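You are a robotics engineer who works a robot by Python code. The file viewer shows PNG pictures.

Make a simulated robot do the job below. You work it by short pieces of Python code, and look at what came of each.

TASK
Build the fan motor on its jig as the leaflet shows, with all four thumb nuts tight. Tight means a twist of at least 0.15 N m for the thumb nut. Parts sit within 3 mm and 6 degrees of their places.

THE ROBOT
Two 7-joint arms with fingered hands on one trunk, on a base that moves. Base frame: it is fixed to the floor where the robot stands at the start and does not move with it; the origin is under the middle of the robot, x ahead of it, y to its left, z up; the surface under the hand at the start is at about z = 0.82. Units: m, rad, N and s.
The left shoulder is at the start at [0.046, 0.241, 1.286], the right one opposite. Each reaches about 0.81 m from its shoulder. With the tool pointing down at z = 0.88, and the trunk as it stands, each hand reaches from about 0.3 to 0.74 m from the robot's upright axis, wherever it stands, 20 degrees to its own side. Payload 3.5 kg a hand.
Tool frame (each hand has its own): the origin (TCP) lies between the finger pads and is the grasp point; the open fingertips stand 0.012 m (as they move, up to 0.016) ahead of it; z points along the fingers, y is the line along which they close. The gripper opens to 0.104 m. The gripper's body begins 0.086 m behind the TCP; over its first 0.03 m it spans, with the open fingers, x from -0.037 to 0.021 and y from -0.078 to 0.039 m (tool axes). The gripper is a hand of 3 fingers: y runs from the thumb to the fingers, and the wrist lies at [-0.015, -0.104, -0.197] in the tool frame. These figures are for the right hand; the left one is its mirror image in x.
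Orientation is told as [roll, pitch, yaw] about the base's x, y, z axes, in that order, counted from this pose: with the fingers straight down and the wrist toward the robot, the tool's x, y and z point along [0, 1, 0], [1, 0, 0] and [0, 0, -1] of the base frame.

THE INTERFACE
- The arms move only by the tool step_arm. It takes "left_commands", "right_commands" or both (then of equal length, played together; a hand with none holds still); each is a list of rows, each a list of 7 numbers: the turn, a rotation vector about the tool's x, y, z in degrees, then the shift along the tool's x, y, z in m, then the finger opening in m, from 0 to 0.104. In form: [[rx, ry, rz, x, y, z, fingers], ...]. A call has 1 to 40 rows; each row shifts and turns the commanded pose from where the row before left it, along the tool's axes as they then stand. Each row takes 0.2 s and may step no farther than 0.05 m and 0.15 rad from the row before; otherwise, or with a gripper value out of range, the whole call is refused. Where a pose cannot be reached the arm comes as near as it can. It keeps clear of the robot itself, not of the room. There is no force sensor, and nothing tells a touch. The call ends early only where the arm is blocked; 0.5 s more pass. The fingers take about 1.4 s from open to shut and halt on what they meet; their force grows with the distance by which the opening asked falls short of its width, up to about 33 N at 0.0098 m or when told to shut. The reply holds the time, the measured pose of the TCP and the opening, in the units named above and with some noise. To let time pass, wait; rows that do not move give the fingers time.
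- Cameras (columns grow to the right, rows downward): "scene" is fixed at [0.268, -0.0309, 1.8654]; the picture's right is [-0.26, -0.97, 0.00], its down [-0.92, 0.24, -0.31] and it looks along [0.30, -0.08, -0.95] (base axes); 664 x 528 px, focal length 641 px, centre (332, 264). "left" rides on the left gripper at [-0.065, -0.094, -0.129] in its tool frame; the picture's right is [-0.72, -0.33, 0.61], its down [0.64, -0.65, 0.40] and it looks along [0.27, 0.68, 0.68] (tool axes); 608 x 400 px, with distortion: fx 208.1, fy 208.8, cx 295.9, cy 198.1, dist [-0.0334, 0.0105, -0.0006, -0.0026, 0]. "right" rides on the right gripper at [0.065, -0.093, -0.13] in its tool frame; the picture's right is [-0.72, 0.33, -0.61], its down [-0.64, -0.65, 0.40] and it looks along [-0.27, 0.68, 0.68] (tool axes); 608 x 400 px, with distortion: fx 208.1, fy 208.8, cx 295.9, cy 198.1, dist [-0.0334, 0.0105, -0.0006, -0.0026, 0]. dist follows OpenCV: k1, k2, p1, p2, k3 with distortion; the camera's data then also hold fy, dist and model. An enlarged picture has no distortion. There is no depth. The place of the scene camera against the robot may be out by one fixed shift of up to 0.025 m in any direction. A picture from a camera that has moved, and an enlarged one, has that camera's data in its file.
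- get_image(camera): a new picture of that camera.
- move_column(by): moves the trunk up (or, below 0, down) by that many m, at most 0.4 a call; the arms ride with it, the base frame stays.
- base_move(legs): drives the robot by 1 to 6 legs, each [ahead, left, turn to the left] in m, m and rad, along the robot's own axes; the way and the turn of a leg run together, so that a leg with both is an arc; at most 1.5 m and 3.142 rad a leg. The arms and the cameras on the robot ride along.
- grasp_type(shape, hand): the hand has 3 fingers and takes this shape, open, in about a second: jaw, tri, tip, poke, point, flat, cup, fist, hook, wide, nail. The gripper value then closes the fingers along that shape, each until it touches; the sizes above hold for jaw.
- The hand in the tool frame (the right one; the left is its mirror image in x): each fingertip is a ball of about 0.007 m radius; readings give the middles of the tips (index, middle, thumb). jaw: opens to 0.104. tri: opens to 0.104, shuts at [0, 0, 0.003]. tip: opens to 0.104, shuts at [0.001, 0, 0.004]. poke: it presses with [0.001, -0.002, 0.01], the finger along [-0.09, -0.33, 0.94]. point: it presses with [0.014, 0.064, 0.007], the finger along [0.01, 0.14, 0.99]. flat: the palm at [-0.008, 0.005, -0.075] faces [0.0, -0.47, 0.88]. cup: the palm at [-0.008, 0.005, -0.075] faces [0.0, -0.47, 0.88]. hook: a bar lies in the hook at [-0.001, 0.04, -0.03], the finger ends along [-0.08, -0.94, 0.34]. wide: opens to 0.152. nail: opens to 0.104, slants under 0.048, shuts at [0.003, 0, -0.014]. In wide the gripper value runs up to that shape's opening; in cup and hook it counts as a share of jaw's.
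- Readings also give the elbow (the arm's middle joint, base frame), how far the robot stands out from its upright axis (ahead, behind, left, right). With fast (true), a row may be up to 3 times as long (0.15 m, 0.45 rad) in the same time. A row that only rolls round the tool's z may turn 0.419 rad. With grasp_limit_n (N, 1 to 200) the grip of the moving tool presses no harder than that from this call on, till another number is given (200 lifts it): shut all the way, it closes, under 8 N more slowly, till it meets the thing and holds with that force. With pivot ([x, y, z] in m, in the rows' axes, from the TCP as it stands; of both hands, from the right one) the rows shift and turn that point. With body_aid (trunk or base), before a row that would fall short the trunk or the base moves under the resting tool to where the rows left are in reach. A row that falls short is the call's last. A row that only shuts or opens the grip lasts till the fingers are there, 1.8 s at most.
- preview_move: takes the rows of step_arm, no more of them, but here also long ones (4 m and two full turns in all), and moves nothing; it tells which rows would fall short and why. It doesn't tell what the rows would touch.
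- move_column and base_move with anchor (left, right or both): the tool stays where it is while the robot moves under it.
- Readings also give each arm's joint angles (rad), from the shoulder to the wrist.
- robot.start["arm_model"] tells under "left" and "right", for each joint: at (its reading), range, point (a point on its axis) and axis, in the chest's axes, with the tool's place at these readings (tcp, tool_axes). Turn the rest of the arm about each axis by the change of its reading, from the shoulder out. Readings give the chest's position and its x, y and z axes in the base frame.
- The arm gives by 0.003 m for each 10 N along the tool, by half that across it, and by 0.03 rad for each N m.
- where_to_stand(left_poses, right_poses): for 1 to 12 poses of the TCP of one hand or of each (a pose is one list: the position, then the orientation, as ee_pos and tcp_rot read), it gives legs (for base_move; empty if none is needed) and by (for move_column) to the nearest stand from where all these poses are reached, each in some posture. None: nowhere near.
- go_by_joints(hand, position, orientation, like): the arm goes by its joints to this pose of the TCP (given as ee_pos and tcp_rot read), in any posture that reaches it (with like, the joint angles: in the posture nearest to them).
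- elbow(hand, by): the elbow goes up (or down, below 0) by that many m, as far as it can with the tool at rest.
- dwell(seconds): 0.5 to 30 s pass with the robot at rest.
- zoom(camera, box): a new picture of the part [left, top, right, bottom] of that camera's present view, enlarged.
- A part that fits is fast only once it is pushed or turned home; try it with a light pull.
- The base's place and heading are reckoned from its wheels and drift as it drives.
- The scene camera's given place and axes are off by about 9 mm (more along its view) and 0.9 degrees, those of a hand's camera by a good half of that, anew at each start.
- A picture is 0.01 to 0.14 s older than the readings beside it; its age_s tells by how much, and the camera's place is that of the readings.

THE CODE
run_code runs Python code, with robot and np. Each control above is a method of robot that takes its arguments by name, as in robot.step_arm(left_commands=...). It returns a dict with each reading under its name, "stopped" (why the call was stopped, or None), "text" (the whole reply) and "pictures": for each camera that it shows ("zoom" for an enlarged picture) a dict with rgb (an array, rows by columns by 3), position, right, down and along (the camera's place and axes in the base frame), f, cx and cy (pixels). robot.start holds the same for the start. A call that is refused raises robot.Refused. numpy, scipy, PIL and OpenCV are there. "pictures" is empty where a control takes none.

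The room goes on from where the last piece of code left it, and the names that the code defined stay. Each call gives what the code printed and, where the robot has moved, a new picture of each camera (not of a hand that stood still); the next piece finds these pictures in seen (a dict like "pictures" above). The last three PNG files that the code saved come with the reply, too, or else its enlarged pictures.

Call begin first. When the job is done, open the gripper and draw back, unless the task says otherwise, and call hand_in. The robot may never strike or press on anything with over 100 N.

Request:
begin()

```text
The code runs in /workdir/runs/start0.
clock: 0.0
left_ee_pos: [0.4373, 0.11, 1.0491]
left_tcp_rot: [0.0, 0.0, 0.0]
left_grip_width: 0.1037
left_shape: jaw
left_fingertips: [[-0.007, 0.0585, 0.003], [0.0115, 0.0594, 0.005], [-0.0004, -0.0591, 0.0019]]
left_joint angles: [0.454, -0.138, -0.358, 2.21, -0.239, -1.997, 0.216]
left_elbow: [0.1819, 0.1876, 1.0193]
right_ee_pos: [0.3849, -0.2737, 1.0481]
right_tcp_rot: [0.001, 0.0, 0.0]
right_grip_width: 0.1036
right_shape: jaw
right_fingertips: [[0.0055, 0.0588, 0.0027], [-0.0115, 0.0591, 0.0039], [-0.0004, -0.0589, 0.002]]
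right_joint angles: [0.264, 0.538, -0.009, 2.482, 0.506, -1.916, 0.45]
right_elbow: [0.1245, -0.3987, 1.0363]
trunk travel left (down, up): [-0.382, 0.373]
robot x, y, heading: [0.0022, 0.0024, -0.0]
stands out: [0.514, 0.24, 0.3, 0.465]
chest position: [0.024, -0.0012, 1.287]
chest axes: [[0.9974, 0.0, -0.0715], [0.0, 1.0, 0.0], [0.0715, 0.0, 0.9974]]
at 0 s; pictures: scene, right, left
```

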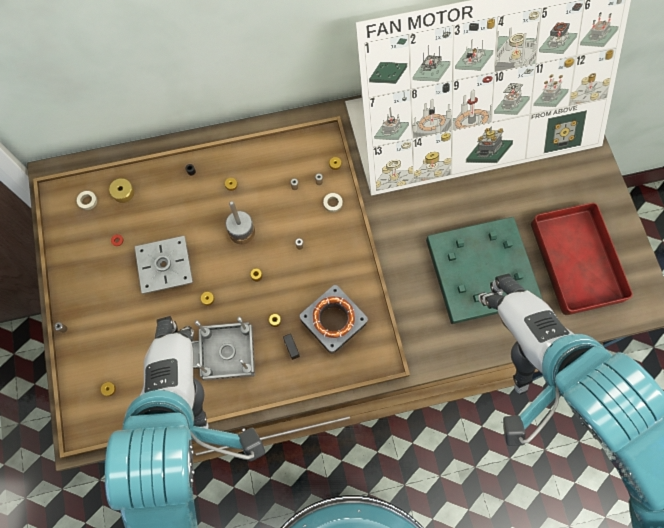

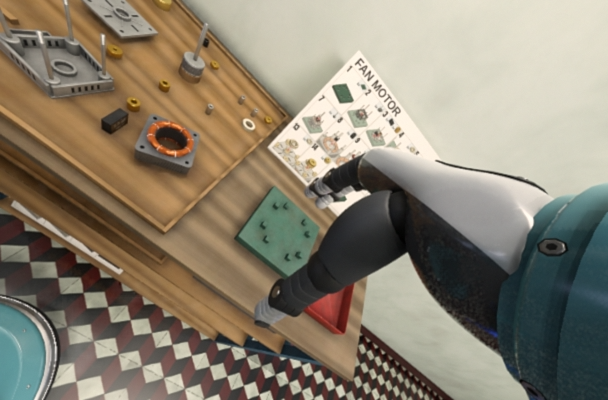

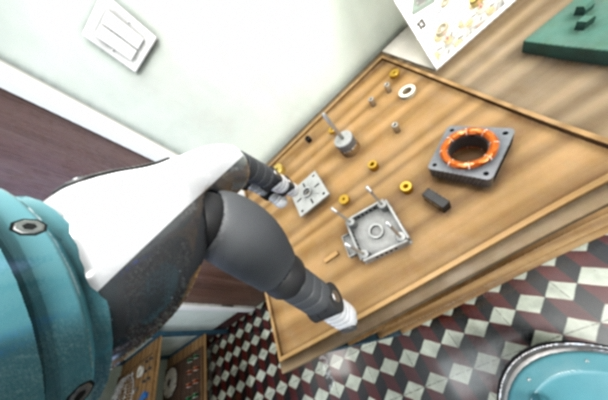

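```python
from PIL import Image
import cv2, os
def save(img,name):
    Image.fromarray(np.asarray(img).astype(np.uint8)).save(name)
r=robot.zoom(camera="scene",box=[350,0,640,200])
print(r['text']); z=r['pictures']['zoom']; print(z['rgb'].shape, z.keys())
save(z['rgb'],'a.png')
print(robot.start.keys()); print(robot.start['arm_model'])
```

```text
2.29 times; it has an f, cx and cy of its own
(528, 664, 3) dict_keys(['position', 'right', 'down', 'along', 'f', 'cx', 'cy', 'age_s', 'rgb'])
dict_keys(['stopped', 'text', 'clock', 'left_ee_pos', 'left_tcp_rot', 'left_grip_width', 'left_shape', 'left_fingertips', 'left_joint angles', 'left_elbow', 'right_ee_pos', 'right_tcp_rot', 'right_grip_width', 'right_shape', 'right_fingertips', 'right_joint angles', 'right_elbow', 'trunk travel left (down, up)', 'robot x, y, heading', 'stands out', 'chest position', 'chest axes', 'pictures', 'arm_model'])
{'left': {'at': [0.45413, -0.13823, -0.35797, 2.21028, -0.23928, -1.99631, 0.21712], 'range': [[-1.15192, 2.96706], [-0.40143, 2.56563], [-2.56563, 2.56563], [0.03491, 2.51327], [-2.86234, 2.86234], [-2.00713, 2.00713], [-3.00197, 3.00197]], 'point': [[0.02, 0.1735, 0.0], [0.02, 0.2405, 0.0], [0.0593, 0.2281, -0.0805], [0.1746, 0.189, -0.2554], [0.2343, 0.1624, -0.1883], [0.3098, 0.1252, -0.0188], [0.346, 0.1252, -0.0602]], 'axis': [[0.0, -1.0, 0.0], [0.8986, 0.0, 0.4388], [-0.4346, 0.1378, 0.89], [-0.3715, -0.9277, -0.0378], [-0.399, 0.1963, -0.8957], [-0.1622, -0.9765, -0.1418], [-0.6573, -0.0002, 0.7536]], 'slides': [False, False, False, False, False, False, False], 'tcp': [0.4281, 0.1102, -0.208], 'tool_axes': [[-0.0001, 1.0, 0.0002], [0.9974, 0.0001, 0.0714], [0.0714, 0.0002, -0.9974]]}, 'right': {'at': [0.26285, 0.53791, -0.00942, 2.48186, 0.50597, -1.9155, 0.45012], 'range': [[-1.15192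, 2.96706], [-0.40143, 2.56563], [-2.56563, 2.56563], [0.03491, 2.51327], [-2.86234, 2.86234], [-2.00713, 2.00713], [-3.00197, 3.00197]], 'point': [[0.02, -0.1735, 0.0], [0.02, -0.2405, 0.0], [0.0402, -0.2869, -0.075], [0.1151, -0.3948, -0.2428], [0.1781, -0.3671, -0.1793], [0.2569, -0.2896, -0.0256], [0.293, -0.2896, -0.0671]], 'axis': [[0.0, -1.0, 0.0], [-0.9656, 0.0, -0.2599], [0.2232, -0.5124, -0.8293], [-0.124, -0.8587, 0.4972], [0.4162, 0.4098, 0.8117], [0.3282, -0.9002, 0.2863], [0.6574, 0.0, -0.7536]], 'slides': [False, False, False, False, False, False, False], 'tcp': [0.3751, -0.2745, -0.2149], 'tool_axes': [[-0.0004, 1.0, -0.0003], [0.9974, 0.0004, 0.0715], [0.0715, -0.0003, -0.9974]]}}
at 0 s; pictures: a.png
```

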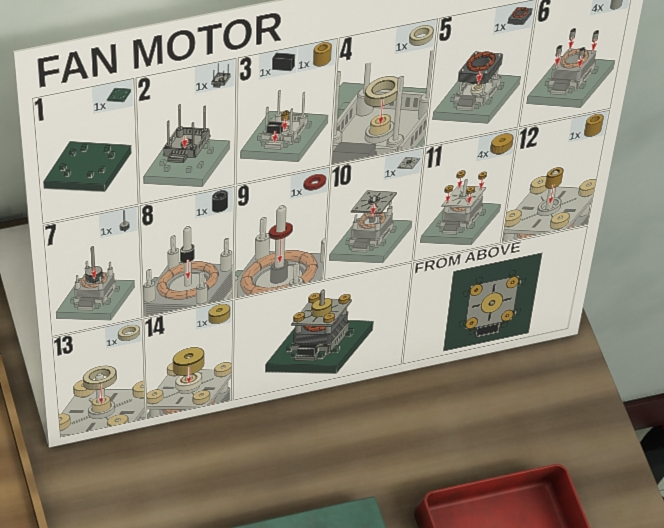

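```python
def zoom(cam,box,name=None):
    r=robot.zoom(camera=cam,box=[int(round(b)) for b in box]); z=r['pictures']['zoom']
    if name: save(z['rgb'],name)
    return z
zoom('scene',[360,20,465,105],'a.png')
zoom('scene',[445,8,550,92],'b.png')
zoom('scene',[530,0,635,84],'c.png')
```

```text
at 0 s; pictures: a.png, b.png, c.png
```

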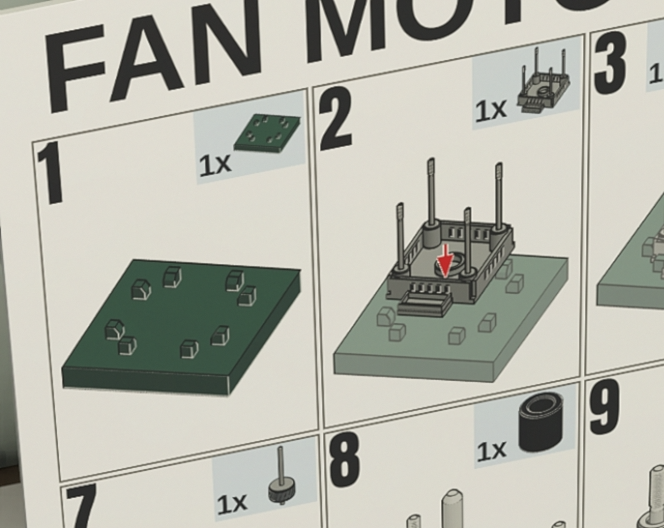

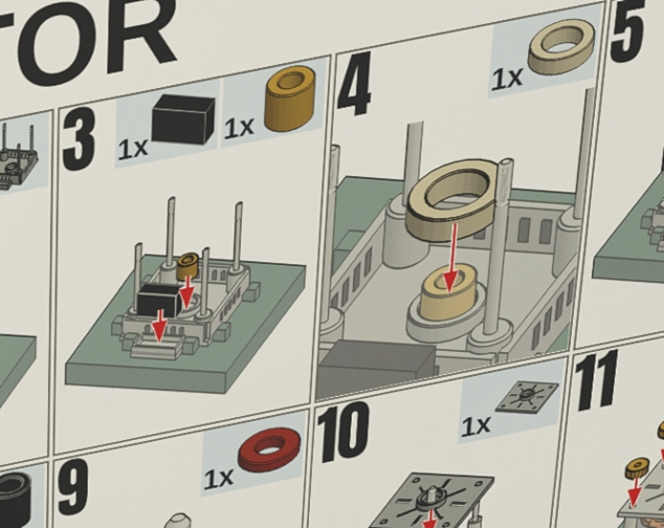

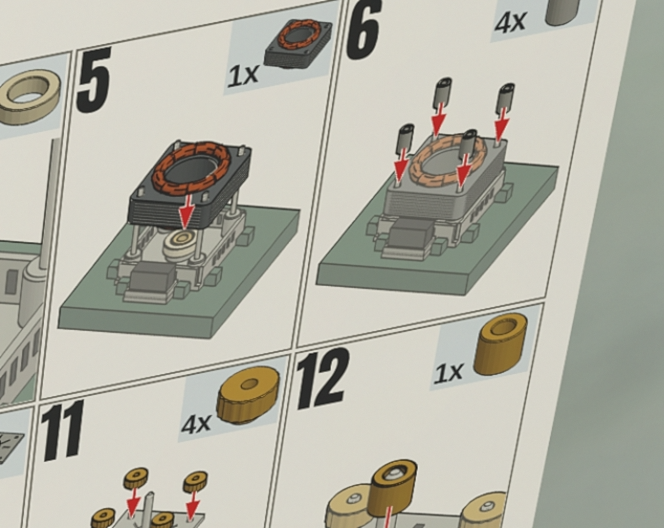

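```python
zoom('scene',[364,75,469,160],'a.png')
zoom('scene',[445,60,550,144],'b.png')
zoom('scene',[525,45,630,129],'c.png')
```

```text
at 0 s; pictures: a.png, b.png, c.png
```

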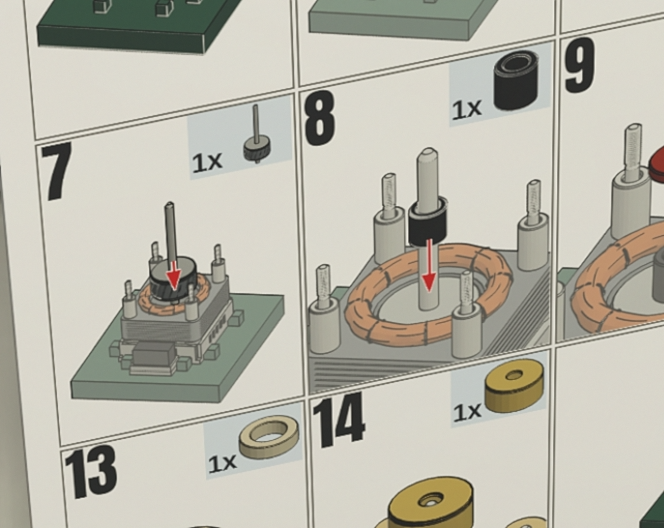

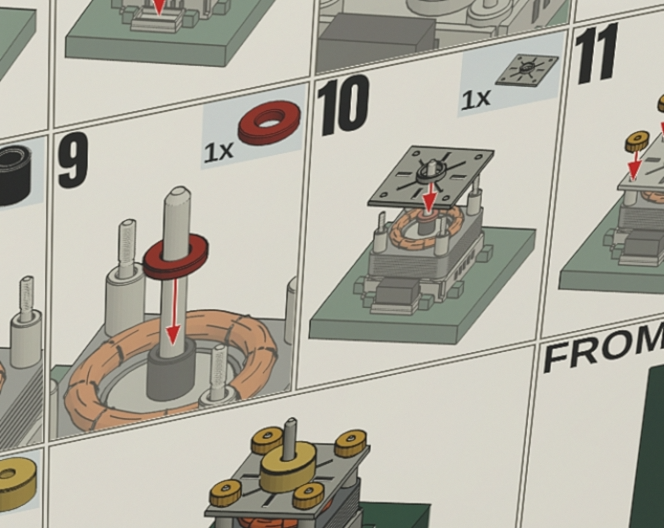

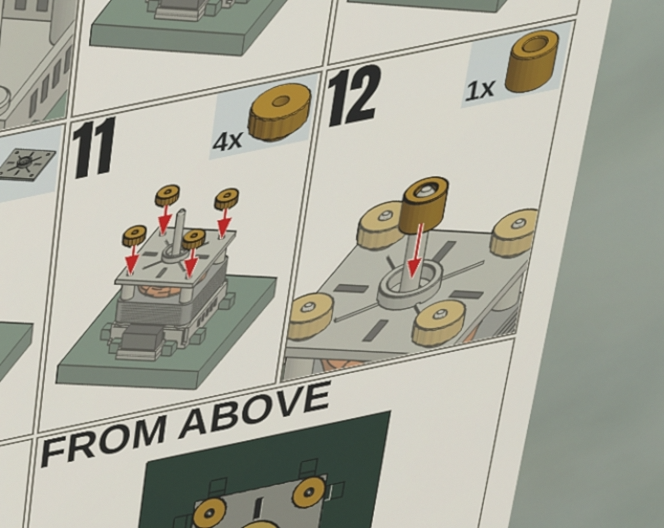

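```python
zoom('scene',[364,120,469,204],'a.png')
zoom('scene',[440,105,545,189],'b.png')
zoom('scene',[520,90,625,174],'c.png')
```

```text
at 0 s; pictures: a.png, b.png, c.png
```

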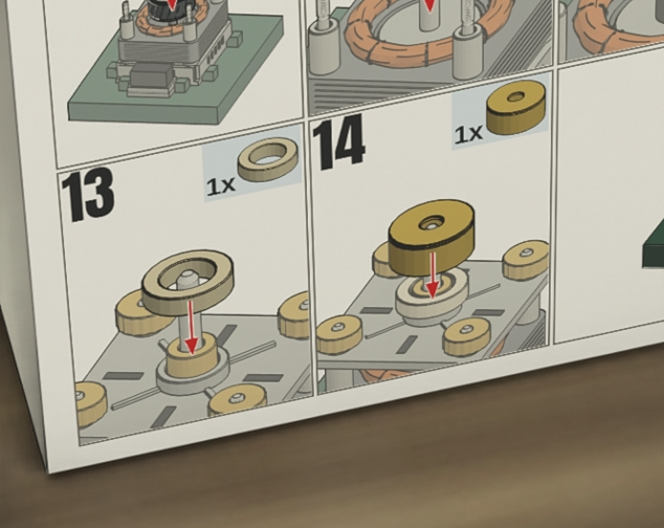

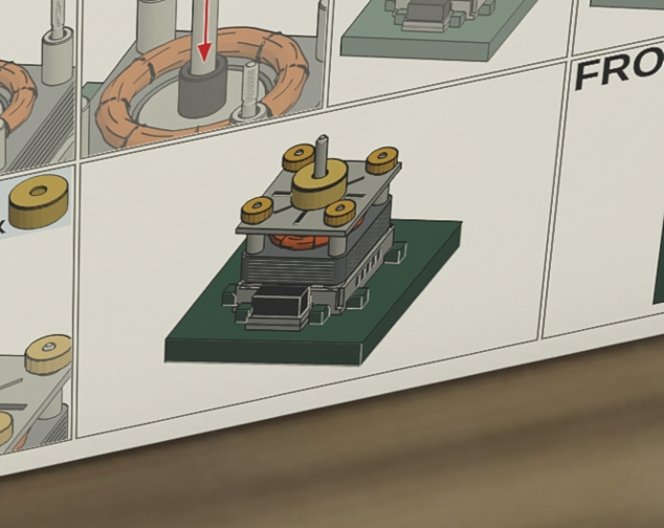

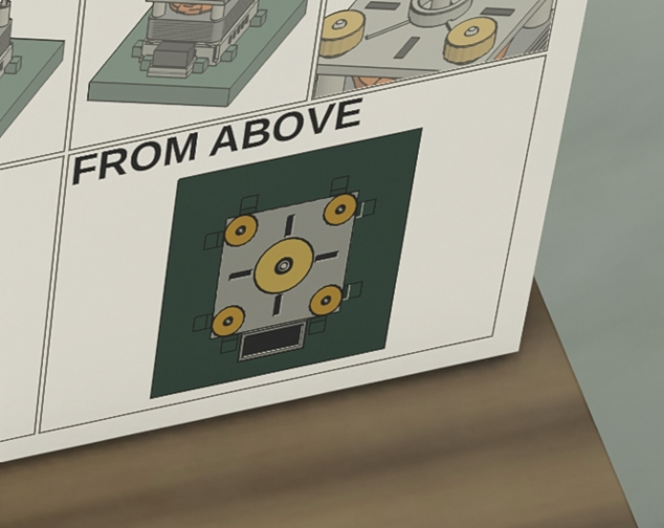

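```python
zoom('scene',[30,130,230,290],'a.png')
zoom('scene',[180,130,380,290],'b.png')
zoom('scene',[180,245,380,405],'c.png')
```

```text
at 0 s; pictures: a.png, b.png, c.png
```

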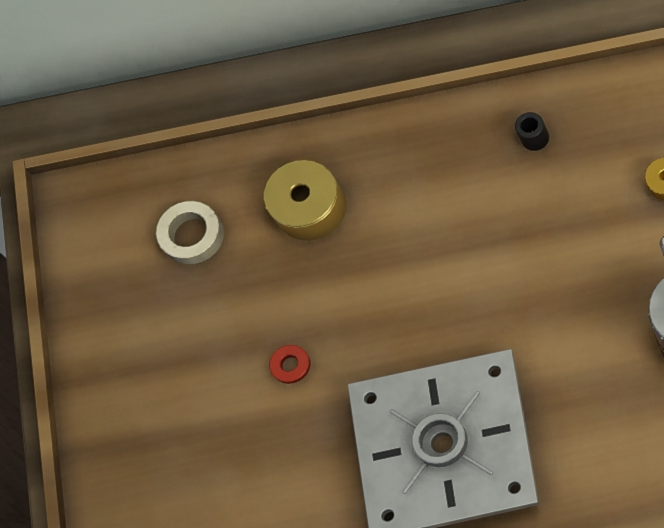

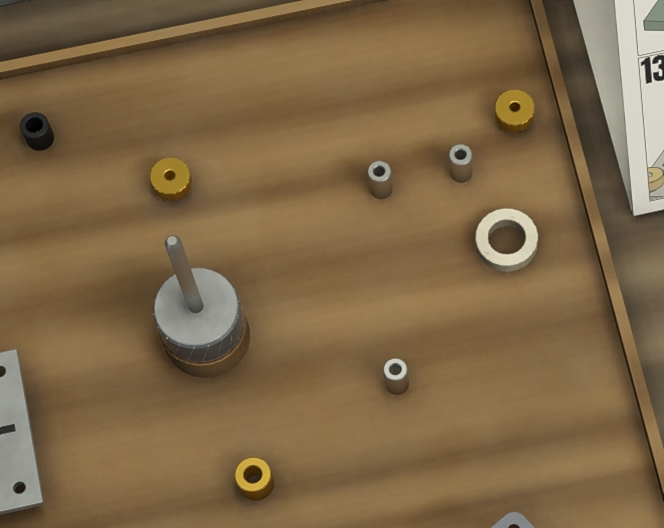

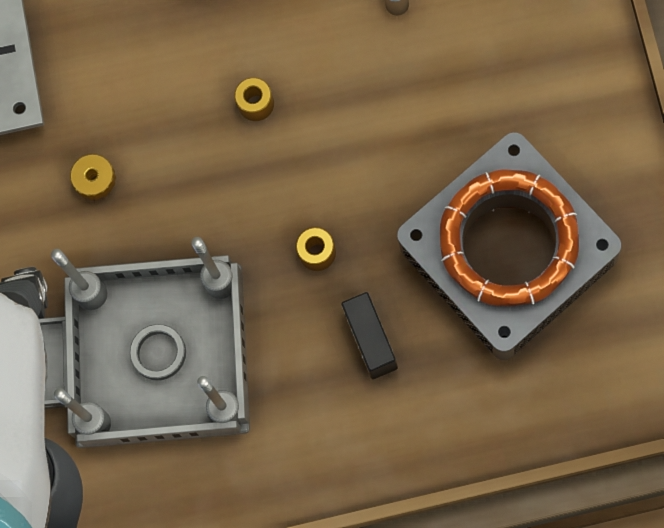

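```python
zoom('scene',[30,270,230,430],'a.png')
zoom('scene',[410,190,640,372],'b.png')
zoom('left',[290,140,450,280],'c.png')
```

```text
at 0 s; pictures: a.png, b.png, c.png
```

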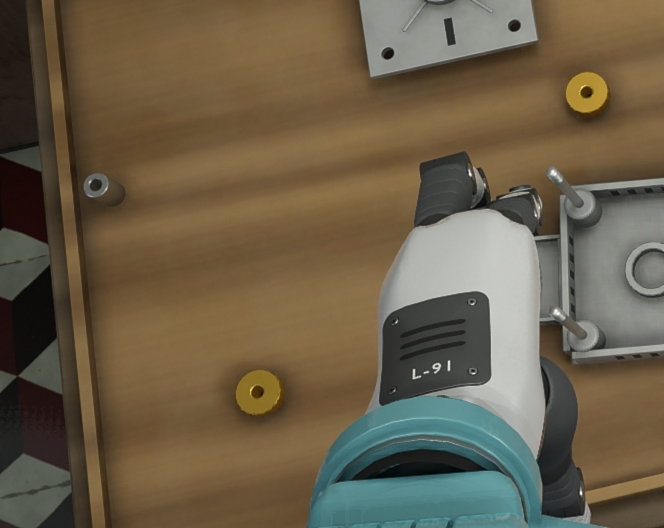

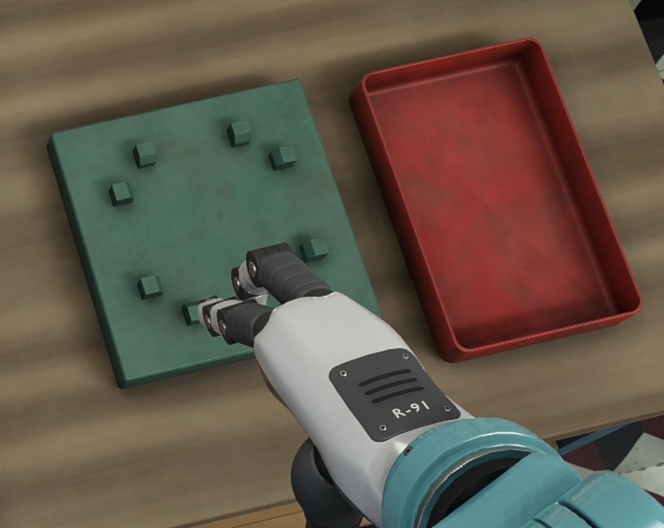

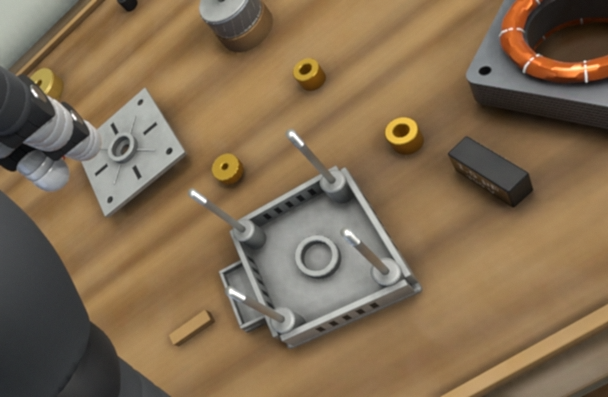

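```python
import time
from scipy.spatial.transform import Rotation as Rot
np.set_printoptions(precision=4,suppress=True,linewidth=160)
R0=np.array([[0,1,0],[1,0,0],[0,0,-1.]])
def rpy2R(r): return Rot.from_euler('xyz',r).as_matrix()@R0
def R2rpy(R): return Rot.from_matrix(R@R0.T).as_euler('xyz')
def camR(p): return np.array([p['right'],p['down'],p['along']],float).T
def ray(p,u,v):
    if 'dist' in p and p['dist'] is not None:
        K=np.array([[p['f'],0,p['cx']],[0,p.get('fy',p['f']),p['cy']],[0,0,1]])
        xy=cv2.undistortPoints(np.array([[[u,v]]],float),K,np.array(p['dist'],float))[0,0]
    else: xy=[(u-p['cx'])/p['f'],(v-p['cy'])/p.get('fy',p['f'])]
    d=camR(p)@np.array([xy[0],xy[1],1.]); return np.array(p['position'],float),d/np.linalg.norm(d)
def onz(p,u,v,z):
    o,d=ray(p,u,v); return o+d*(z-o[2])/d[2]
S=robot.start['pictures']['scene']
for k,v in robot.start['pictures'].items(): print(k,{a:b for a,b in v.items() if a!='rgb'})
px=dict(jig=(482,270),housing=(227,351),stator=(334,318),cap=(291,347),bushA=(275,320),bushB=(256,275),nut1=(207,298),nut2=(231,184),nut3=(335,163),nut4=(108,389),sp1=(299,244),sp2=(295,184),sp3=(319,179),sp4=(60,327),felt1=(333,202),felt2=(87,200),hub=(121,189),red=(117,240),sleeve=(190,170),rotor=(241,230),plate=(163,264))
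for k,(u,v) in px.items(): print(k,onz(S,u,v,0.83))
for uv in [(33,177),(341,118),(409,375),(59,458),(372,195),(604,146),(55,470),(660,330)]: print(uv,onz(S,*uv,0.82))
```

```text
scene {'position': array([ 0.268 , -0.0309,  1.8654]), 'right': array([-0.256 , -0.9667,  0.    ]), 'down': array([-0.9197,  0.2436, -0.308 ]), 'along': array([ 0.2977, -0.0789, -0.9514]), 'f': 641.3, 'cx': 332.0, 'cy': 264.0, 'age_s': 0.093}
right {'position': array([ 0.2904, -0.2091,  1.176 ]), 'right': array([ 0.3276, -0.7181,  0.6139]), 'down': array([-0.6518, -0.6422, -0.4034]), 'along': array([ 0.684 , -0.268 , -0.6784]), 'f': 208.1, 'cx': 295.9, 'cy': 198.1, 'fy': 208.8, 'dist': array([-0.0334,  0.0105, -0.0006, -0.0026,  0.    ]), 'model': 'radial', 'age_s': 0.031}
left {'position': array([0.3454, 0.0451, 1.1786]), 'right': array([-0.3276, -0.7188, -0.6132]), 'down': array([-0.6531,  0.6412, -0.4028]), 'along': array([ 0.6827,  0.2686, -0.6796]), 'f': 208.1, 'cx': 295.9, 'cy': 198.1, 'fy': 208.8, 'dist': array([-0.0334,  0.0105, -0.0006, -0.0026,  0.    ]), 'model': 'radial', 'age_s': 0.042}
jig [ 0.5167 -0.3594  0.83  ]
housing [0.492  0.0863 0.83  ]
stator [ 0.5005 -0.096   0.83  ]
cap [ 0.4717 -0.0158  0.83  ]
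bushA [ 0.5222 -0.001   0.83  ]
bushB [0.606  0.0122 0.83  ]
nut1 [0.5877 0.1001 0.83  ]
nut2 [0.7815 0.0178 0.83  ]
nut3 [ 0.7741 -0.1706  0.83  ]
nut4 [0.4808 0.2826 0.83  ]
sp1 [ 0.6413 -0.0713  0.83  ]
sp2 [ 0.7525 -0.0916  0.83  ]
sp3 [ 0.751 -0.135  0.83 ]
sp4 [0.6012 0.3436 0.83  ]
felt1 [ 0.7019 -0.1477  0.83  ]
felt2 [0.816  0.2684 0.83  ]
hub [0.8217 0.2074 0.83  ]
red [0.7284 0.2292 0.83  ]
sleeve [0.8269 0.0827 0.83  ]
rotor [0.6919 0.0193 0.83  ]
plate [0.6654 0.1605 0.83  ]
(33, 177) [0.8907 0.3584 0.82  ]
(341, 118) [ 0.8653 -0.2064  0.82  ]
(409, 375) [ 0.3801 -0.1899  0.82  ]
(59, 458) [0.3966 0.3757 0.82  ]
(372, 195) [ 0.7014 -0.2192  0.82  ]
(604, 146) [ 0.6867 -0.6545  0.82  ]
(55, 470) [0.3803 0.384  0.82  ]
(660, 330) [ 0.3447 -0.6139  0.82  ]
at 0 s; pictures: none, as the robot has not moved
```

```python
ST={'r':robot.start}
CMD={}
def upd(r):
    if 'left_ee_pos' in r: ST['r']=r
    return r
def meas(h,r=None):
    r=r or ST['r']; return np.array(r[h+'_ee_pos'],float),rpy2R(r[h+'_tcp_rot'])
for h in ('left','right'):
    p,R=meas(h); CMD[h]=[p,R0.copy(),0.104]
def mkrows(p0,Ra,g0,p1,Rb,g1,step=0.03,astep=0.12,n=None):
    rv=Rot.from_matrix(Ra.T@Rb).as_rotvec(); a=np.linalg.norm(rv); d=np.linalg.norm(p1-p0)
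    if n is None: n=max(1,int(np.ceil(d/step-1e-9)),int(np.ceil(a/astep-1e-9)))
    rows=[];R=Ra.copy()
    for i in range(n):
        sh=R.T@((p1-p0)/n)
        rows.append(list(np.degrees(rv/n))+list(sh)+[float(g1)])
        R=R@Rot.from_rotvec(rv/n).as_matrix()
    return [[float(x) for x in row] for row in rows]
def goto(h,p=None,R=None,g=None,step=0.03,astep=0.12,n=None,verbose=True,**kw):
    p0,Ra,g0=CMD[h]
    p=p0 if p is None else np.array(p,float); R=Ra if R is None else R; g=g0 if g is None else g
    rows=mkrows(p0,Ra,g0,p,R,g,step,astep,n)
    for i in range(0,len(rows),40):
        r=upd(robot.step_arm(**{h+'_commands':rows[i:i+40]},**kw))
        if r['stopped']: break
    CMD[h]=[p.copy(),R.copy(),g]
    pm,Rm=meas(h)
    if r['stopped']:
        print('STOPPED',r['stopped']); print(r['text']); CMD[h]=[pm,Rm,g]
    if verbose: print(h,'at',pm,'err mm',(pm-p)*1000,'rot err deg',np.degrees(Rot.from_matrix(Rm@R.T).as_rotvec()).round(2),'grip',r[h+'_grip_width'],'t',r['clock'])
    return r
def Ryaw(deg,pitch=0,roll=0): return Rot.from_euler('z',deg,degrees=True).as_matrix()@Rot.from_euler('xy',[roll,pitch],degrees=True).as_matrix()@R0
r=goto('right',[0.36,-0.12,1.06]); print(r['text'])
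r=goto('left',[0.44,0.36,1.06])
for i in range(4):
    r=robot.dwell(seconds=0.5); print(r['right_ee_pos'],r['right_tcp_rot'],r['left_ee_pos'],r['left_tcp_rot'],r['chest position'],r['robot x, y, heading'])
```

```text
right at [ 0.3808 -0.2489  1.0497] err mm [  20.8 -128.9  -10.3] rot err deg [-0.06  0.    0.  ] grip 0.1036 t 0.8
clock: 0.8
left_ee_pos: [0.4371, 0.1097, 1.0491]
left_tcp_rot: [0.0, 0.0, 0.0]
left_grip_width: 0.1037
left_shape: jaw
left_fingertips: [[-0.007, 0.0585, 0.003], [0.0115, 0.0594, 0.005], [-0.0004, -0.0591, 0.0019]]
left_joint angles: [0.454, -0.138, -0.358, 2.21, -0.239, -1.997, 0.216]
left_elbow: [0.1819, 0.1876, 1.0193]
right_ee_pos: [0.3808, -0.2489, 1.0497]
right_tcp_rot: [-0.001, 0.0, 0.0]
right_grip_width: 0.1036
right_shape: jaw
right_fingertips: [[0.0055, 0.0588, 0.0027], [-0.0115, 0.0591, 0.0039], [-0.0004, -0.0589, 0.002]]
right_joint angles: [0.33, 0.581, -0.164, 2.513, 0.489, -1.937, 0.595]
right_elbow: [0.137, -0.4012, 1.0472]
right hand out of reach, approached as far as the arm can: row 2 (row 2: joint 4 at its end (1 is at the shoulder); short by 0.025 m and 0.0 rad)
right joints allow a turn about the tool's z of: [0.0, -4.189]
trunk travel left (down, up): [-0.382, 0.373]
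robot x, y, heading: [0.0022, 0.0024, -0.0]
stands out: [0.514, 0.24, 0.3, 0.472]
chest position: [0.0238, -0.0014, 1.2869]
chest axes: [[0.9974, 0.0, -0.0715], [0.0, 1.0, 0.0002], [0.0715, -0.0002, 0.9974]]
left at [0.4392 0.2184 1.055 ] err mm [  -0.8 -141.6   -5. ] rot err deg [-0.11  0.    0.  ] grip 0.1037 t 2.1
[0.381, -0.2488, 1.0497] [0.001, 0.0, 0.0] [0.4394, 0.218, 1.055] [0.0, 0.0, 0.0] [0.024, -0.0012, 1.2868] [0.0022, 0.0024, -0.0]
[0.381, -0.2488, 1.0497] [0.001, 0.0, 0.0] [0.4394, 0.218, 1.055] [0.0, 0.0, 0.0] [0.024, -0.0012, 1.2868] [0.0022, 0.0024, -0.0]
[0.381, -0.2488, 1.0496] [0.001, 0.0, 0.0] [0.4394, 0.218, 1.055] [0.0, 0.0, 0.0] [0.024, -0.0012, 1.2868] [0.0022, 0.0024, -0.0]
[0.381, -0.2488, 1.0496] [0.001, 0.0, 0.0] [0.4394, 0.2179, 1.055] [0.0, 0.0, 0.0] [0.024, -0.0012, 1.2868] [0.0022, 0.0024, -0.0]
at 4 s; pictures: scene, right, left
```

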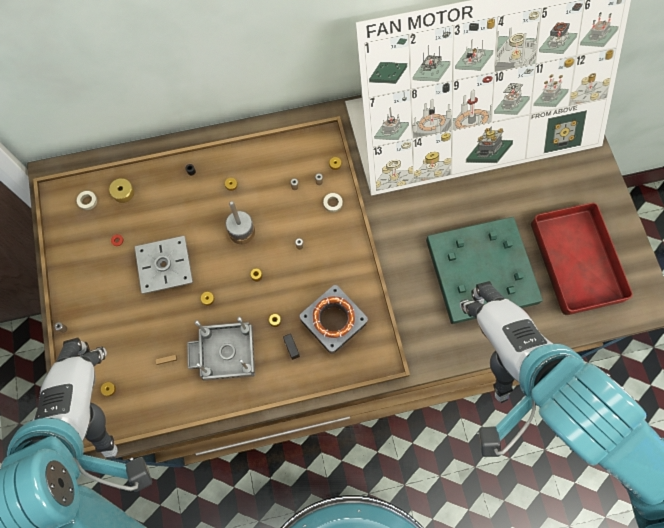

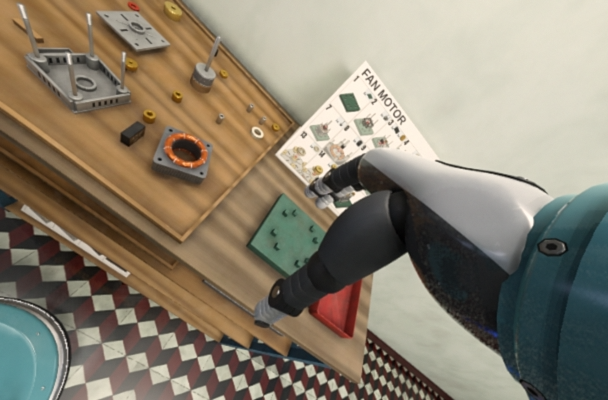

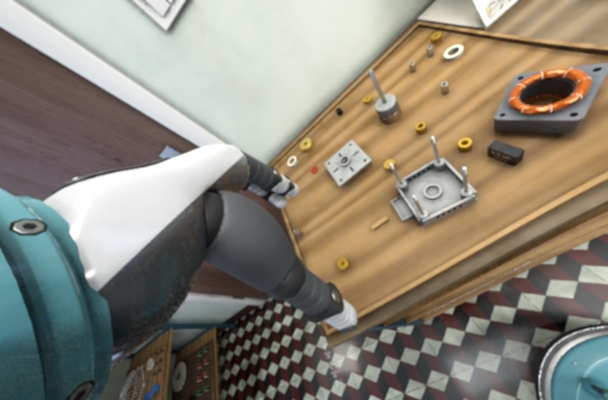

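```python
AM=robot.start['arm_model']
def chest(r=None):
    r=r or ST['r']; return np.array(r['chest position'],float),np.array(r['chest axes'],float).T
def rodr(a,t):
    K=np.array([[0,-a[2],a[1]],[a[2],0,-a[0]],[-a[1],a[0],0]]); return np.eye(3)+np.sin(t)*K+(1-np.cos(t))*K@K
AMn={h:dict(at=np.array(AM[h]['at']),rng=np.array(AM[h]['range']),pt=np.array(AM[h]['point']),ax=np.array([np.array(a)/np.linalg.norm(a) for a in AM[h]['axis']]),tcp=np.array(AM[h]['tcp']),R=np.array(AM[h]['tool_axes']).T) for h in ('left','right')}
def fk(h,q,jac=False):
    m=AMn[h]; R=np.eye(3); t=np.zeros(3); P=[];A=[]
    for i in range(7):
        P.append(R@m['pt'][i]+t); A.append(R@m['ax'][i])
        Ri=rodr(m['ax'][i],q[i]-m['at'][i]); ti=m['pt'][i]-Ri@m['pt'][i]
        t=R@ti+t; R=R@Ri
    p=R@m['tcp']+t; Rt=R@m['R']
    if jac:
        J=np.array([np.r_[np.cross(A[i],p-P[i]),A[i]] for i in range(7)]).T
        return p,Rt,J,P
    return p,Rt
def ik(h,p,R,q0,ch=None,it=80,marg=0.03):
    cp,cR=ch or chest(); pl=cR.T@(np.array(p)-cp); Rl=cR.T@R; q=np.array(q0,float); rg=AMn[h]['rng']
    lo=rg[:,0]+marg; hi=rg[:,1]-marg
    for k in range(it):
        pp,RR,J,_=fk(h,q,True); e=np.r_[pl-pp,0.25*Rot.from_matrix(Rl@RR.T).as_rotvec()]
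        if np.linalg.norm(e)<2e-4: return q,np.linalg.norm(e)
        J=J.copy(); J[3:]*=0.25
        for _ in range(3):
            dq=J.T@np.linalg.solve(J@J.T+1e-4*np.eye(6),e)
            blk=((q<=lo+1e-6)&(dq<0))|((q>=hi-1e-6)&(dq>0))
            if not blk.any(): break
            J[:,blk]=0
        s=min(1,0.3/np.abs(dq).max()); q=np.clip(q+dq*s,lo,hi)
    return q,np.linalg.norm(e)
cp,cR=chest()
for h in ('left','right'):
    p,R=fk(h,ST['r'][h+'_joint angles']); print(cp+cR@p,meas(h)[0])
    pm,Rm=meas(h); CMD[h]=[pm,R0.copy(),0.104]
def yawrange(h,p,ch=None,q0=None):
    q0=AMn[h]['at'] if q0 is None else q0
    s=1 if h=='right' else -1
    y0=None
    for y in [30*s,0,60*s,90*s]:
        q,e=ik(h,p,Ryaw(y),q0,ch)
        if e<1e-3: y0=y;break
    if y0 is None: return None
    out=[]
    for d in (-10,10):
        qq=q;y=y0
        while abs(y)<200:
            q2,e=ik(h,p,Ryaw(y+d),qq,ch,it=40)
            if e>1e-3: break
            qq=q2;y+=d
        out.append(y)
    return out
for z in (0.84,0.95):
  for x in (0.4,0.5,0.6,0.7):
    print(z,x,[(y,yawrange('right',[x,y,z])) for y in (-0.45,-0.36,-0.25,-0.1,0.05,0.2)])
```

```text
[0.4365 0.2167 1.0549] [0.4392 0.2184 1.055 ]
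[ 0.3793 -0.2485  1.0489] [ 0.3809 -0.2487  1.0497]
0.84 0.4 [(-0.45, [-200, 160]), (-0.36, [-200, 200]), (-0.25, [-120, 200]), (-0.1, [-90, 200]), (0.05, [-70, 150]), (0.2, [20, 100])]
0.84 0.5 [(-0.45, [-130, 60]), (-0.36, [-140, 90]), (-0.25, [-130, 110]), (-0.1, [-100, 120]), (0.05, [-40, 100]), (0.2, None)]
0.84 0.6 [(-0.45, [-70, 10]), (-0.36, [-80, 40]), (-0.25, [-70, 60]), (-0.1, [-50, 60]), (0.05, [10, 30]), (0.2, None)]
0.84 0.7 [(-0.45, None), (-0.36, None), (-0.25, None), (-0.1, None), (0.05, None), (0.2, None)]
0.95 0.4 [(-0.45, [-200, 180]), (-0.36, [-130, 200]), (-0.25, [-90, 200]), (-0.1, [-60, 200]), (0.05, [-30, 190]), (0.2, [10, 110])]
0.95 0.5 [(-0.45, [-150, 90]), (-0.36, [-170, 130]), (-0.25, [-110, 190]), (-0.1, [-70, 150]), (0.05, [-60, 120]), (0.2, [30, 70])]
0.95 0.6 [(-0.45, [-90, 40]), (-0.36, [-100, 60]), (-0.25, [-90, 80]), (-0.1, [-70, 80]), (0.05, [-20, 70]), (0.2, None)]
0.95 0.7 [(-0.45, None), (-0.36, None), (-0.25, [-30, 20]), (-0.1, [0, 10]), (0.05, None), (0.2, None)]
at 4 s; pictures: none, as the robot has not moved
```

```python
def goto(h,p=None,R=None,g=None,step=0.03,astep=0.12,n=None,verbose=True,**kw):
    p0,Ra,g0=CMD[h]
    p=p0 if p is None else np.array(p,float); R=Ra if R is None else R; g=g0 if g is None else g
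    rows=mkrows(p0,Ra,g0,p,R,g,step,astep,n); bad=False
    for i in range(0,len(rows),40):
        r=upd(robot.step_arm(**{h+'_commands':rows[i:i+40]},**kw))
        bad=bool(r['stopped']) or ('out of reach' in r['text'])
        if bad: break
    CMD[h]=[p.copy(),R.copy(),g]
    pm,Rm=meas(h)
    if bad:
        print('STOPPED',r['stopped'],[l for l in r['text'].split('\n') if 'reach' in l or 'allow' in l or 'block' in l]); CMD[h]=[pm,Rm,g]
    if verbose or bad: print(h,'at',pm,'err mm',((pm-p)*1000).round(1),'rot err deg',np.degrees(Rot.from_matrix(Rm@R.T).as_rotvec()).round(2),'grip',r[h+'_grip_width'],'t',r['clock'])
    r['bad']=bad
    return r
CAL={c:np.zeros(6) for c in ('scene','left','right')}
def cpose(p,cal=None):
    c=CAL[p['cam']] if cal is None else cal[p['cam']]
    R=camR(p); U,_,Vt=np.linalg.svd(R); R=U@Vt
    return np.array(p['position'],float)+R@c[3:],R@Rot.from_rotvec(c[:3]).as_matrix()
def proj(p,X,cal=None):
    o,R=cpose(p,cal); Y=(np.atleast_2d(X)-o)@R; x=Y[:,0]/Y[:,2]; y=Y[:,1]/Y[:,2]
    if p.get('dist') is not None:
        k1,k2,p1,p2,k3=p['dist']; r2=x*x+y*y; s=1+k1*r2+k2*r2*r2
        x,y=x*s+2*p1*x*y+p2*(r2+2*x*x),y*s+p1*(r2+2*y*y)+2*p2*x*y
    return np.c_[x*p['f']+p['cx'],y*p.get('fy',p['f'])+p['cy']]
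def ray(p,u,v):
    if p.get('dist') is not None:
        K=np.array([[p['f'],0,p['cx']],[0,p.get('fy',p['f']),p['cy']],[0,0,1]])
        xy=cv2.undistortPoints(np.array([[[u,v]]],float),K,np.array(p['dist'],float))[0,0]
    else: xy=[(u-p['cx'])/p['f'],(v-p['cy'])/p.get('fy',p['f'])]
    o,R=cpose(p); d=R@np.array([xy[0],xy[1],1.]); return o,d/np.linalg.norm(d)
def tri(obs):
    A=np.zeros((3,3));b=np.zeros(3);rs=[ray(*o) for o in obs]
    for o,d in rs: M=np.eye(3)-np.outer(d,d); A+=M;b+=M@o
    X=np.linalg.solve(A,b); return X,[round(1000*float(np.linalg.norm(np.cross(X-o,d))),2) for o,d in rs]
def grab(cam):
    r=robot.get_image(camera=cam); p=r['pictures'][cam]; p['cam']=cam; return p
def zoom(cam,box,name=None):
    r=robot.zoom(camera=cam,box=[int(round(b)) for b in box]); z=r['pictures']['zoom']; z['cam']=cam
    if name: save(z['rgb'],name)
    return z
def look(cam,X,half,full=None,name=None,maxz=6):
    full=full or grab(cam); X=np.array(X,float); u,v=proj(full,X)[0]; o,R=cpose(full)
    H,W=full['rgb'].shape[:2]; Y=(X-o)@R
    hp=max(full['f']*half/Y[2],H/maxz/2); hw=hp*W/H
    hp=min(hp,H/2); hw=min(hw,W/2)
    u=np.clip(u,hw,W-hw); v=np.clip(v,hp,H-hp)
    return zoom(cam,[u-hw,v-hp,u+hw,v+hp],name)
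r=goto('right',[0.44,-0.22,0.97],Ryaw(0))
r=goto('right',[0.44,-0.17,0.95],Ryaw(30))
f=grab('right'); print({a:b for a,b in f.items() if a!='rgb'})
z=look('right',[0.5,-0.096,0.85],0.06,f,'a.png'); print({a:b for a,b in z.items() if a!='rgb'},z['rgb'].shape)
z=look('right',[0.49,0.086,0.85],0.07,f,'b.png')
z=look('right',[0.7,-0.06,0.85],0.1,f,'c.png')
```

```text
right at [ 0.4402 -0.2152  0.9685] err mm [ 0.2  4.8 -1.5] rot err deg [-0.06  0.06  0.  ] grip 0.1039 t 5.4
right at [ 0.44   -0.1692  0.9473] err mm [ 0.   0.8 -2.7] rot err deg [-0.18 -0.04 -0.03] grip 0.1039 t 6.8
{'position': array([ 0.3265, -0.1581,  1.0779]), 'right': array([ 0.6407, -0.458 ,  0.6163]), 'down': array([-0.2455, -0.8827, -0.4007]), 'along': array([ 0.7275,  0.1054, -0.6779]), 'f': 208.1, 'cx': 295.9, 'cy': 198.1, 'fy': 208.8, 'dist': array([-0.0334,  0.0105, -0.0006, -0.0026,  0.    ]), 'model': 'radial', 'age_s': 0.046, 'cam': 'right'}
{'position': array([ 0.3265, -0.1581,  1.0779]), 'right': array([ 0.6407, -0.458 ,  0.6163]), 'down': array([-0.2455, -0.8827, -0.4007]), 'along': array([ 0.7275,  0.1054, -0.6779]), 'f': 946.2, 'cx': 495.3, 'cy': 219.2, 'age_s': 0.046, 'cam': 'right'} (397, 608, 3)
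at 7 s; pictures: scene, right, a.png, b.png, c.png
```

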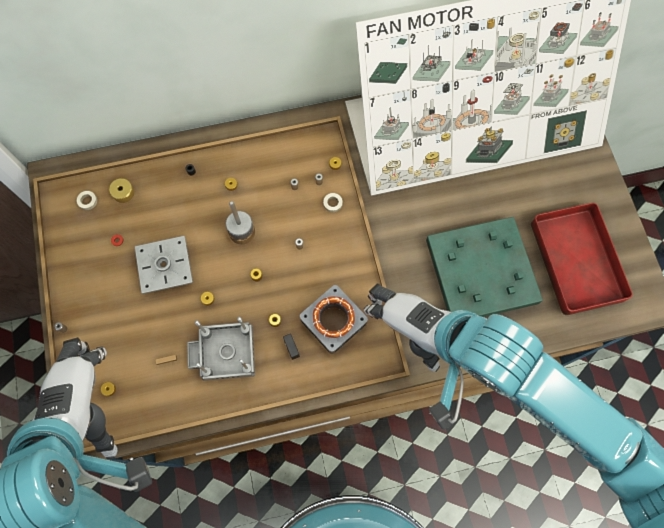

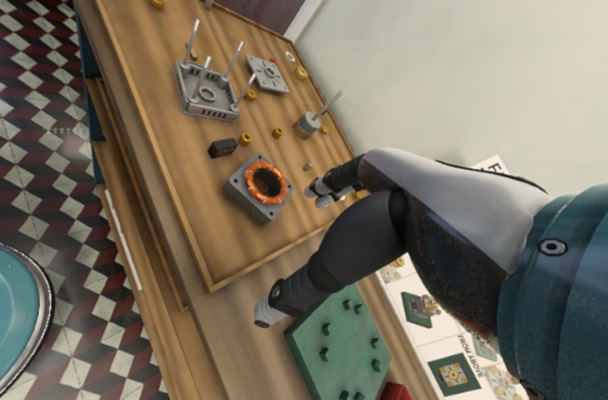

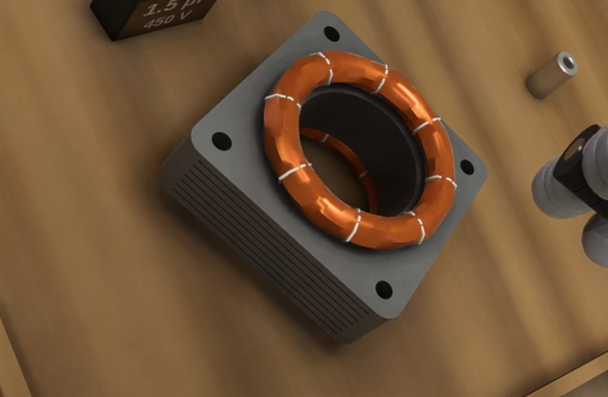

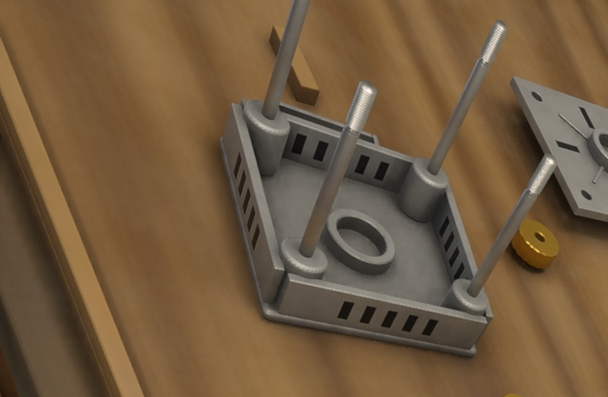

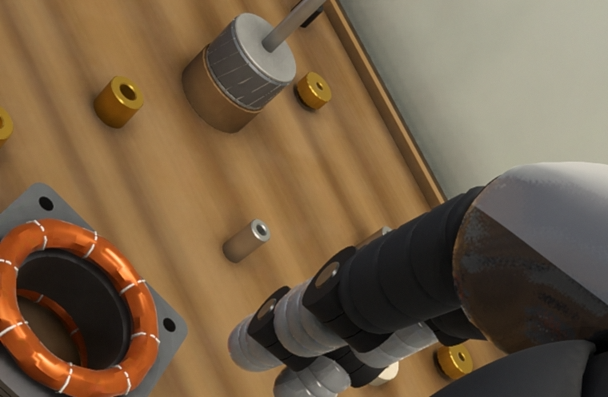

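```python
def rel(h,d=(0,0,0),rv=(0,0,0),n=1,g=None,**kw):
    # correction that leaves the intended pose as it is
    p,R,g0=CMD[h]; g=g0 if g is None else g
    rows=mkrows(p,R,g,p+np.array(d),Rot.from_rotvec(rv).as_matrix()@R,g,n=n)
    return upd(robot.step_arm(**{h+'_commands':rows},**kw))
for d in [(0,0,0),(0,0,0.0005),(0,0,0.0005),(0,0,0.001),(0,0.0005,0),(0,-0.0013,0),(0,0,0),(0.0003,0,0),(-0.0003,0,0)]:
    r=rel('right',d); print(d,r['right_ee_pos'],r['right_tcp_rot'],r['clock'])
r=upd(robot.dwell(seconds=1)); print(r['right_ee_pos'])
```

```text
(0, 0, 0) [0.44, -0.1693, 0.9474] [-0.003, 0.001, 0.522] 7.0
(0, 0, 0.0005) [0.44, -0.1695, 0.9475] [-0.003, 0.001, 0.522] 7.3
(0, 0, 0.0005) [0.4413, -0.1679, 0.9494] [-0.003, 0.003, 0.522] 7.8
(0, 0, 0.001) [0.4418, -0.1691, 0.9496] [-0.003, 0.003, 0.522] 8.3
(0, 0.0005, 0) [0.4418, -0.1691, 0.9496] [-0.003, 0.003, 0.522] 8.6
(0, -0.0013, 0) [0.4415, -0.1691, 0.9503] [-0.003, 0.001, 0.522] 9.1
(0, 0, 0) [0.4415, -0.1691, 0.9503] [-0.003, 0.001, 0.522] 9.4
(0.0003, 0, 0) [0.4414, -0.1692, 0.9503] [-0.003, 0.003, 0.522] 9.7
(-0.0003, 0, 0) [0.4409, -0.1707, 0.9506] [-0.003, 0.001, 0.522] 10.2
[0.4408, -0.1707, 0.9506]
at 11 s; pictures: scene
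```

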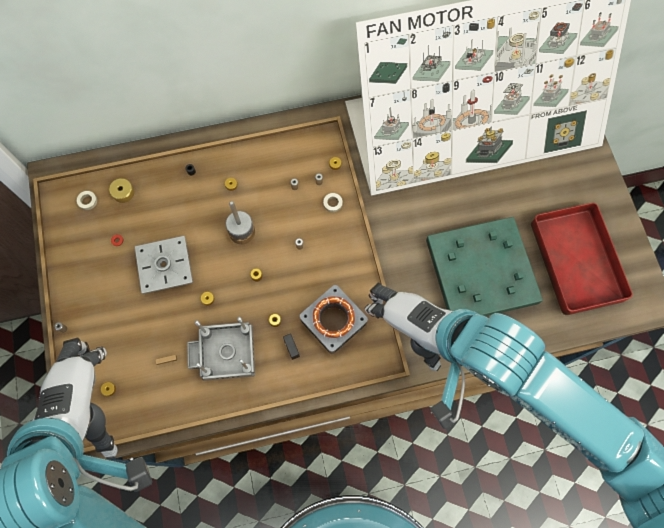

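```python
from scipy import ndimage as ndi
def darkblob(p,uv,rad):
    g=cv2.GaussianBlur(p['rgb'].astype(np.float32).mean(2),(0,0),0.8)
    u,v=uv; H,W=g.shape; yy,xx=np.mgrid[:H,:W]; m=(xx-u)**2+(yy-v)**2<rad**2
    lo=np.percentile(g[m],2); hi=np.percentile(g[m],70); th=(lo+hi)/2
    lab,n=ndi.label(m&(g<th)); 
    k=1+np.argmax(ndi.sum(m,lab,range(1,n+1))); mm=ndi.binary_fill_holes(lab==k)
    return np.array([xx[mm].mean(),yy[mm].mean()])
z=look('right',[0.5,-0.096,0.85],0.06)
zh=0.858
H1=onz(z,222,141,zh); print(H1)
for d in [(0,0,0)]+[(0,0.0005,0)]*8+[(0,-0.0005,0)]*8:
    r=rel('right',d); r=upd(robot.dwell(seconds=0.5))
    z=look('right',[0.5,-0.096,0.85],0.06); uv=darkblob(z,proj(z,H1)[0],22)
    print(d,r['right_ee_pos'],r['right_joint angles'],(onz(z,*uv,zh)-H1)[:2]*1000)
```

```text
[ 0.4774 -0.0755  0.858 ]
(0, 0, 0) [0.4408, -0.1707, 0.9506] [0.394, 0.59, -0.485, 2.091, 0.607, -1.375, 0.202] [-0.7594  0.2904]
(0, 0.0005, 0) [0.4409, -0.1693, 0.9503] [0.396, 0.586, -0.487, 2.089, 0.606, -1.375, 0.202] [0.1786 1.0049]
(0, 0.0005, 0) [0.4416, -0.1687, 0.9509] [0.398, 0.585, -0.49, 2.087, 0.602, -1.377, 0.204] [-1.1717  1.5061]
(0, 0.0005, 0) [0.4415, -0.1687, 0.9509] [0.398, 0.585, -0.49, 2.087, 0.602, -1.377, 0.204] [-1.1384  1.5558]
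(0, 0.0005, 0) [0.4415, -0.1687, 0.9509] [0.398, 0.585, -0.49, 2.087, 0.602, -1.377, 0.204] [-1.1298  1.5957]
(0, 0.0005, 0) [0.4408, -0.1683, 0.9497] [0.398, 0.583, -0.49, 2.089, 0.6, -1.379, 0.206] [-1.4365  0.9411]
(0, 0.0005, 0) [0.4414, -0.1671, 0.9502] [0.4, 0.579, -0.494, 2.089, 0.599, -1.379, 0.208] [-2.882   1.3545]
(0, 0.0005, 0) [0.4414, -0.1672, 0.9502] [0.4, 0.579, -0.494, 2.089, 0.599, -1.379, 0.208] [-2.866   1.3079]
(0, 0.0005, 0) [0.4413, -0.1665, 0.9517] [0.401, 0.578, -0.496, 2.087, 0.597, -1.381, 0.208] [-1.4005 -0.2375]
(0, -0.0005, 0) [0.4412, -0.1665, 0.9516] [0.401, 0.578, -0.496, 2.087, 0.597, -1.381, 0.208] [-1.3589 -0.2077]
(0, -0.0005, 0) [0.4399, -0.1675, 0.9505] [0.4, 0.579, -0.494, 2.089, 0.599, -1.379, 0.208] [-1.0636 -0.0061]
(0, -0.0005, 0) [0.44, -0.1675, 0.9505] [0.4, 0.579, -0.494, 2.089, 0.599, -1.379, 0.208] [-1.1367 -0.0775]
(0, -0.0005, 0) [0.44, -0.1675, 0.9505] [0.4, 0.579, -0.494, 2.089, 0.599, -1.379, 0.208] [-1.1222 -0.0899]
(0, -0.0005, 0) [0.4408, -0.1683, 0.9516] [0.398, 0.583, -0.49, 2.089, 0.6, -1.379, 0.206] [-0.3992  0.864 ]
(0, -0.0005, 0) [0.4408, -0.1682, 0.9517] [0.398, 0.583, -0.49, 2.089, 0.6, -1.379, 0.206] [-0.3107  1.0017]
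(0, -0.0005, 0) [0.4409, -0.168, 0.9489] [0.396, 0.586, -0.489, 2.091, 0.602, -1.377, 0.206] [-1.1443  0.0995]
(0, -0.0005, 0) [0.4399, -0.1698, 0.9493] [0.394, 0.588, -0.487, 2.093, 0.606, -1.375, 0.204] [0.1382 0.862 ]
at 26 s; pictures: scene, 104_zoom.png, 108_zoom.png, 112_zoom.png
```

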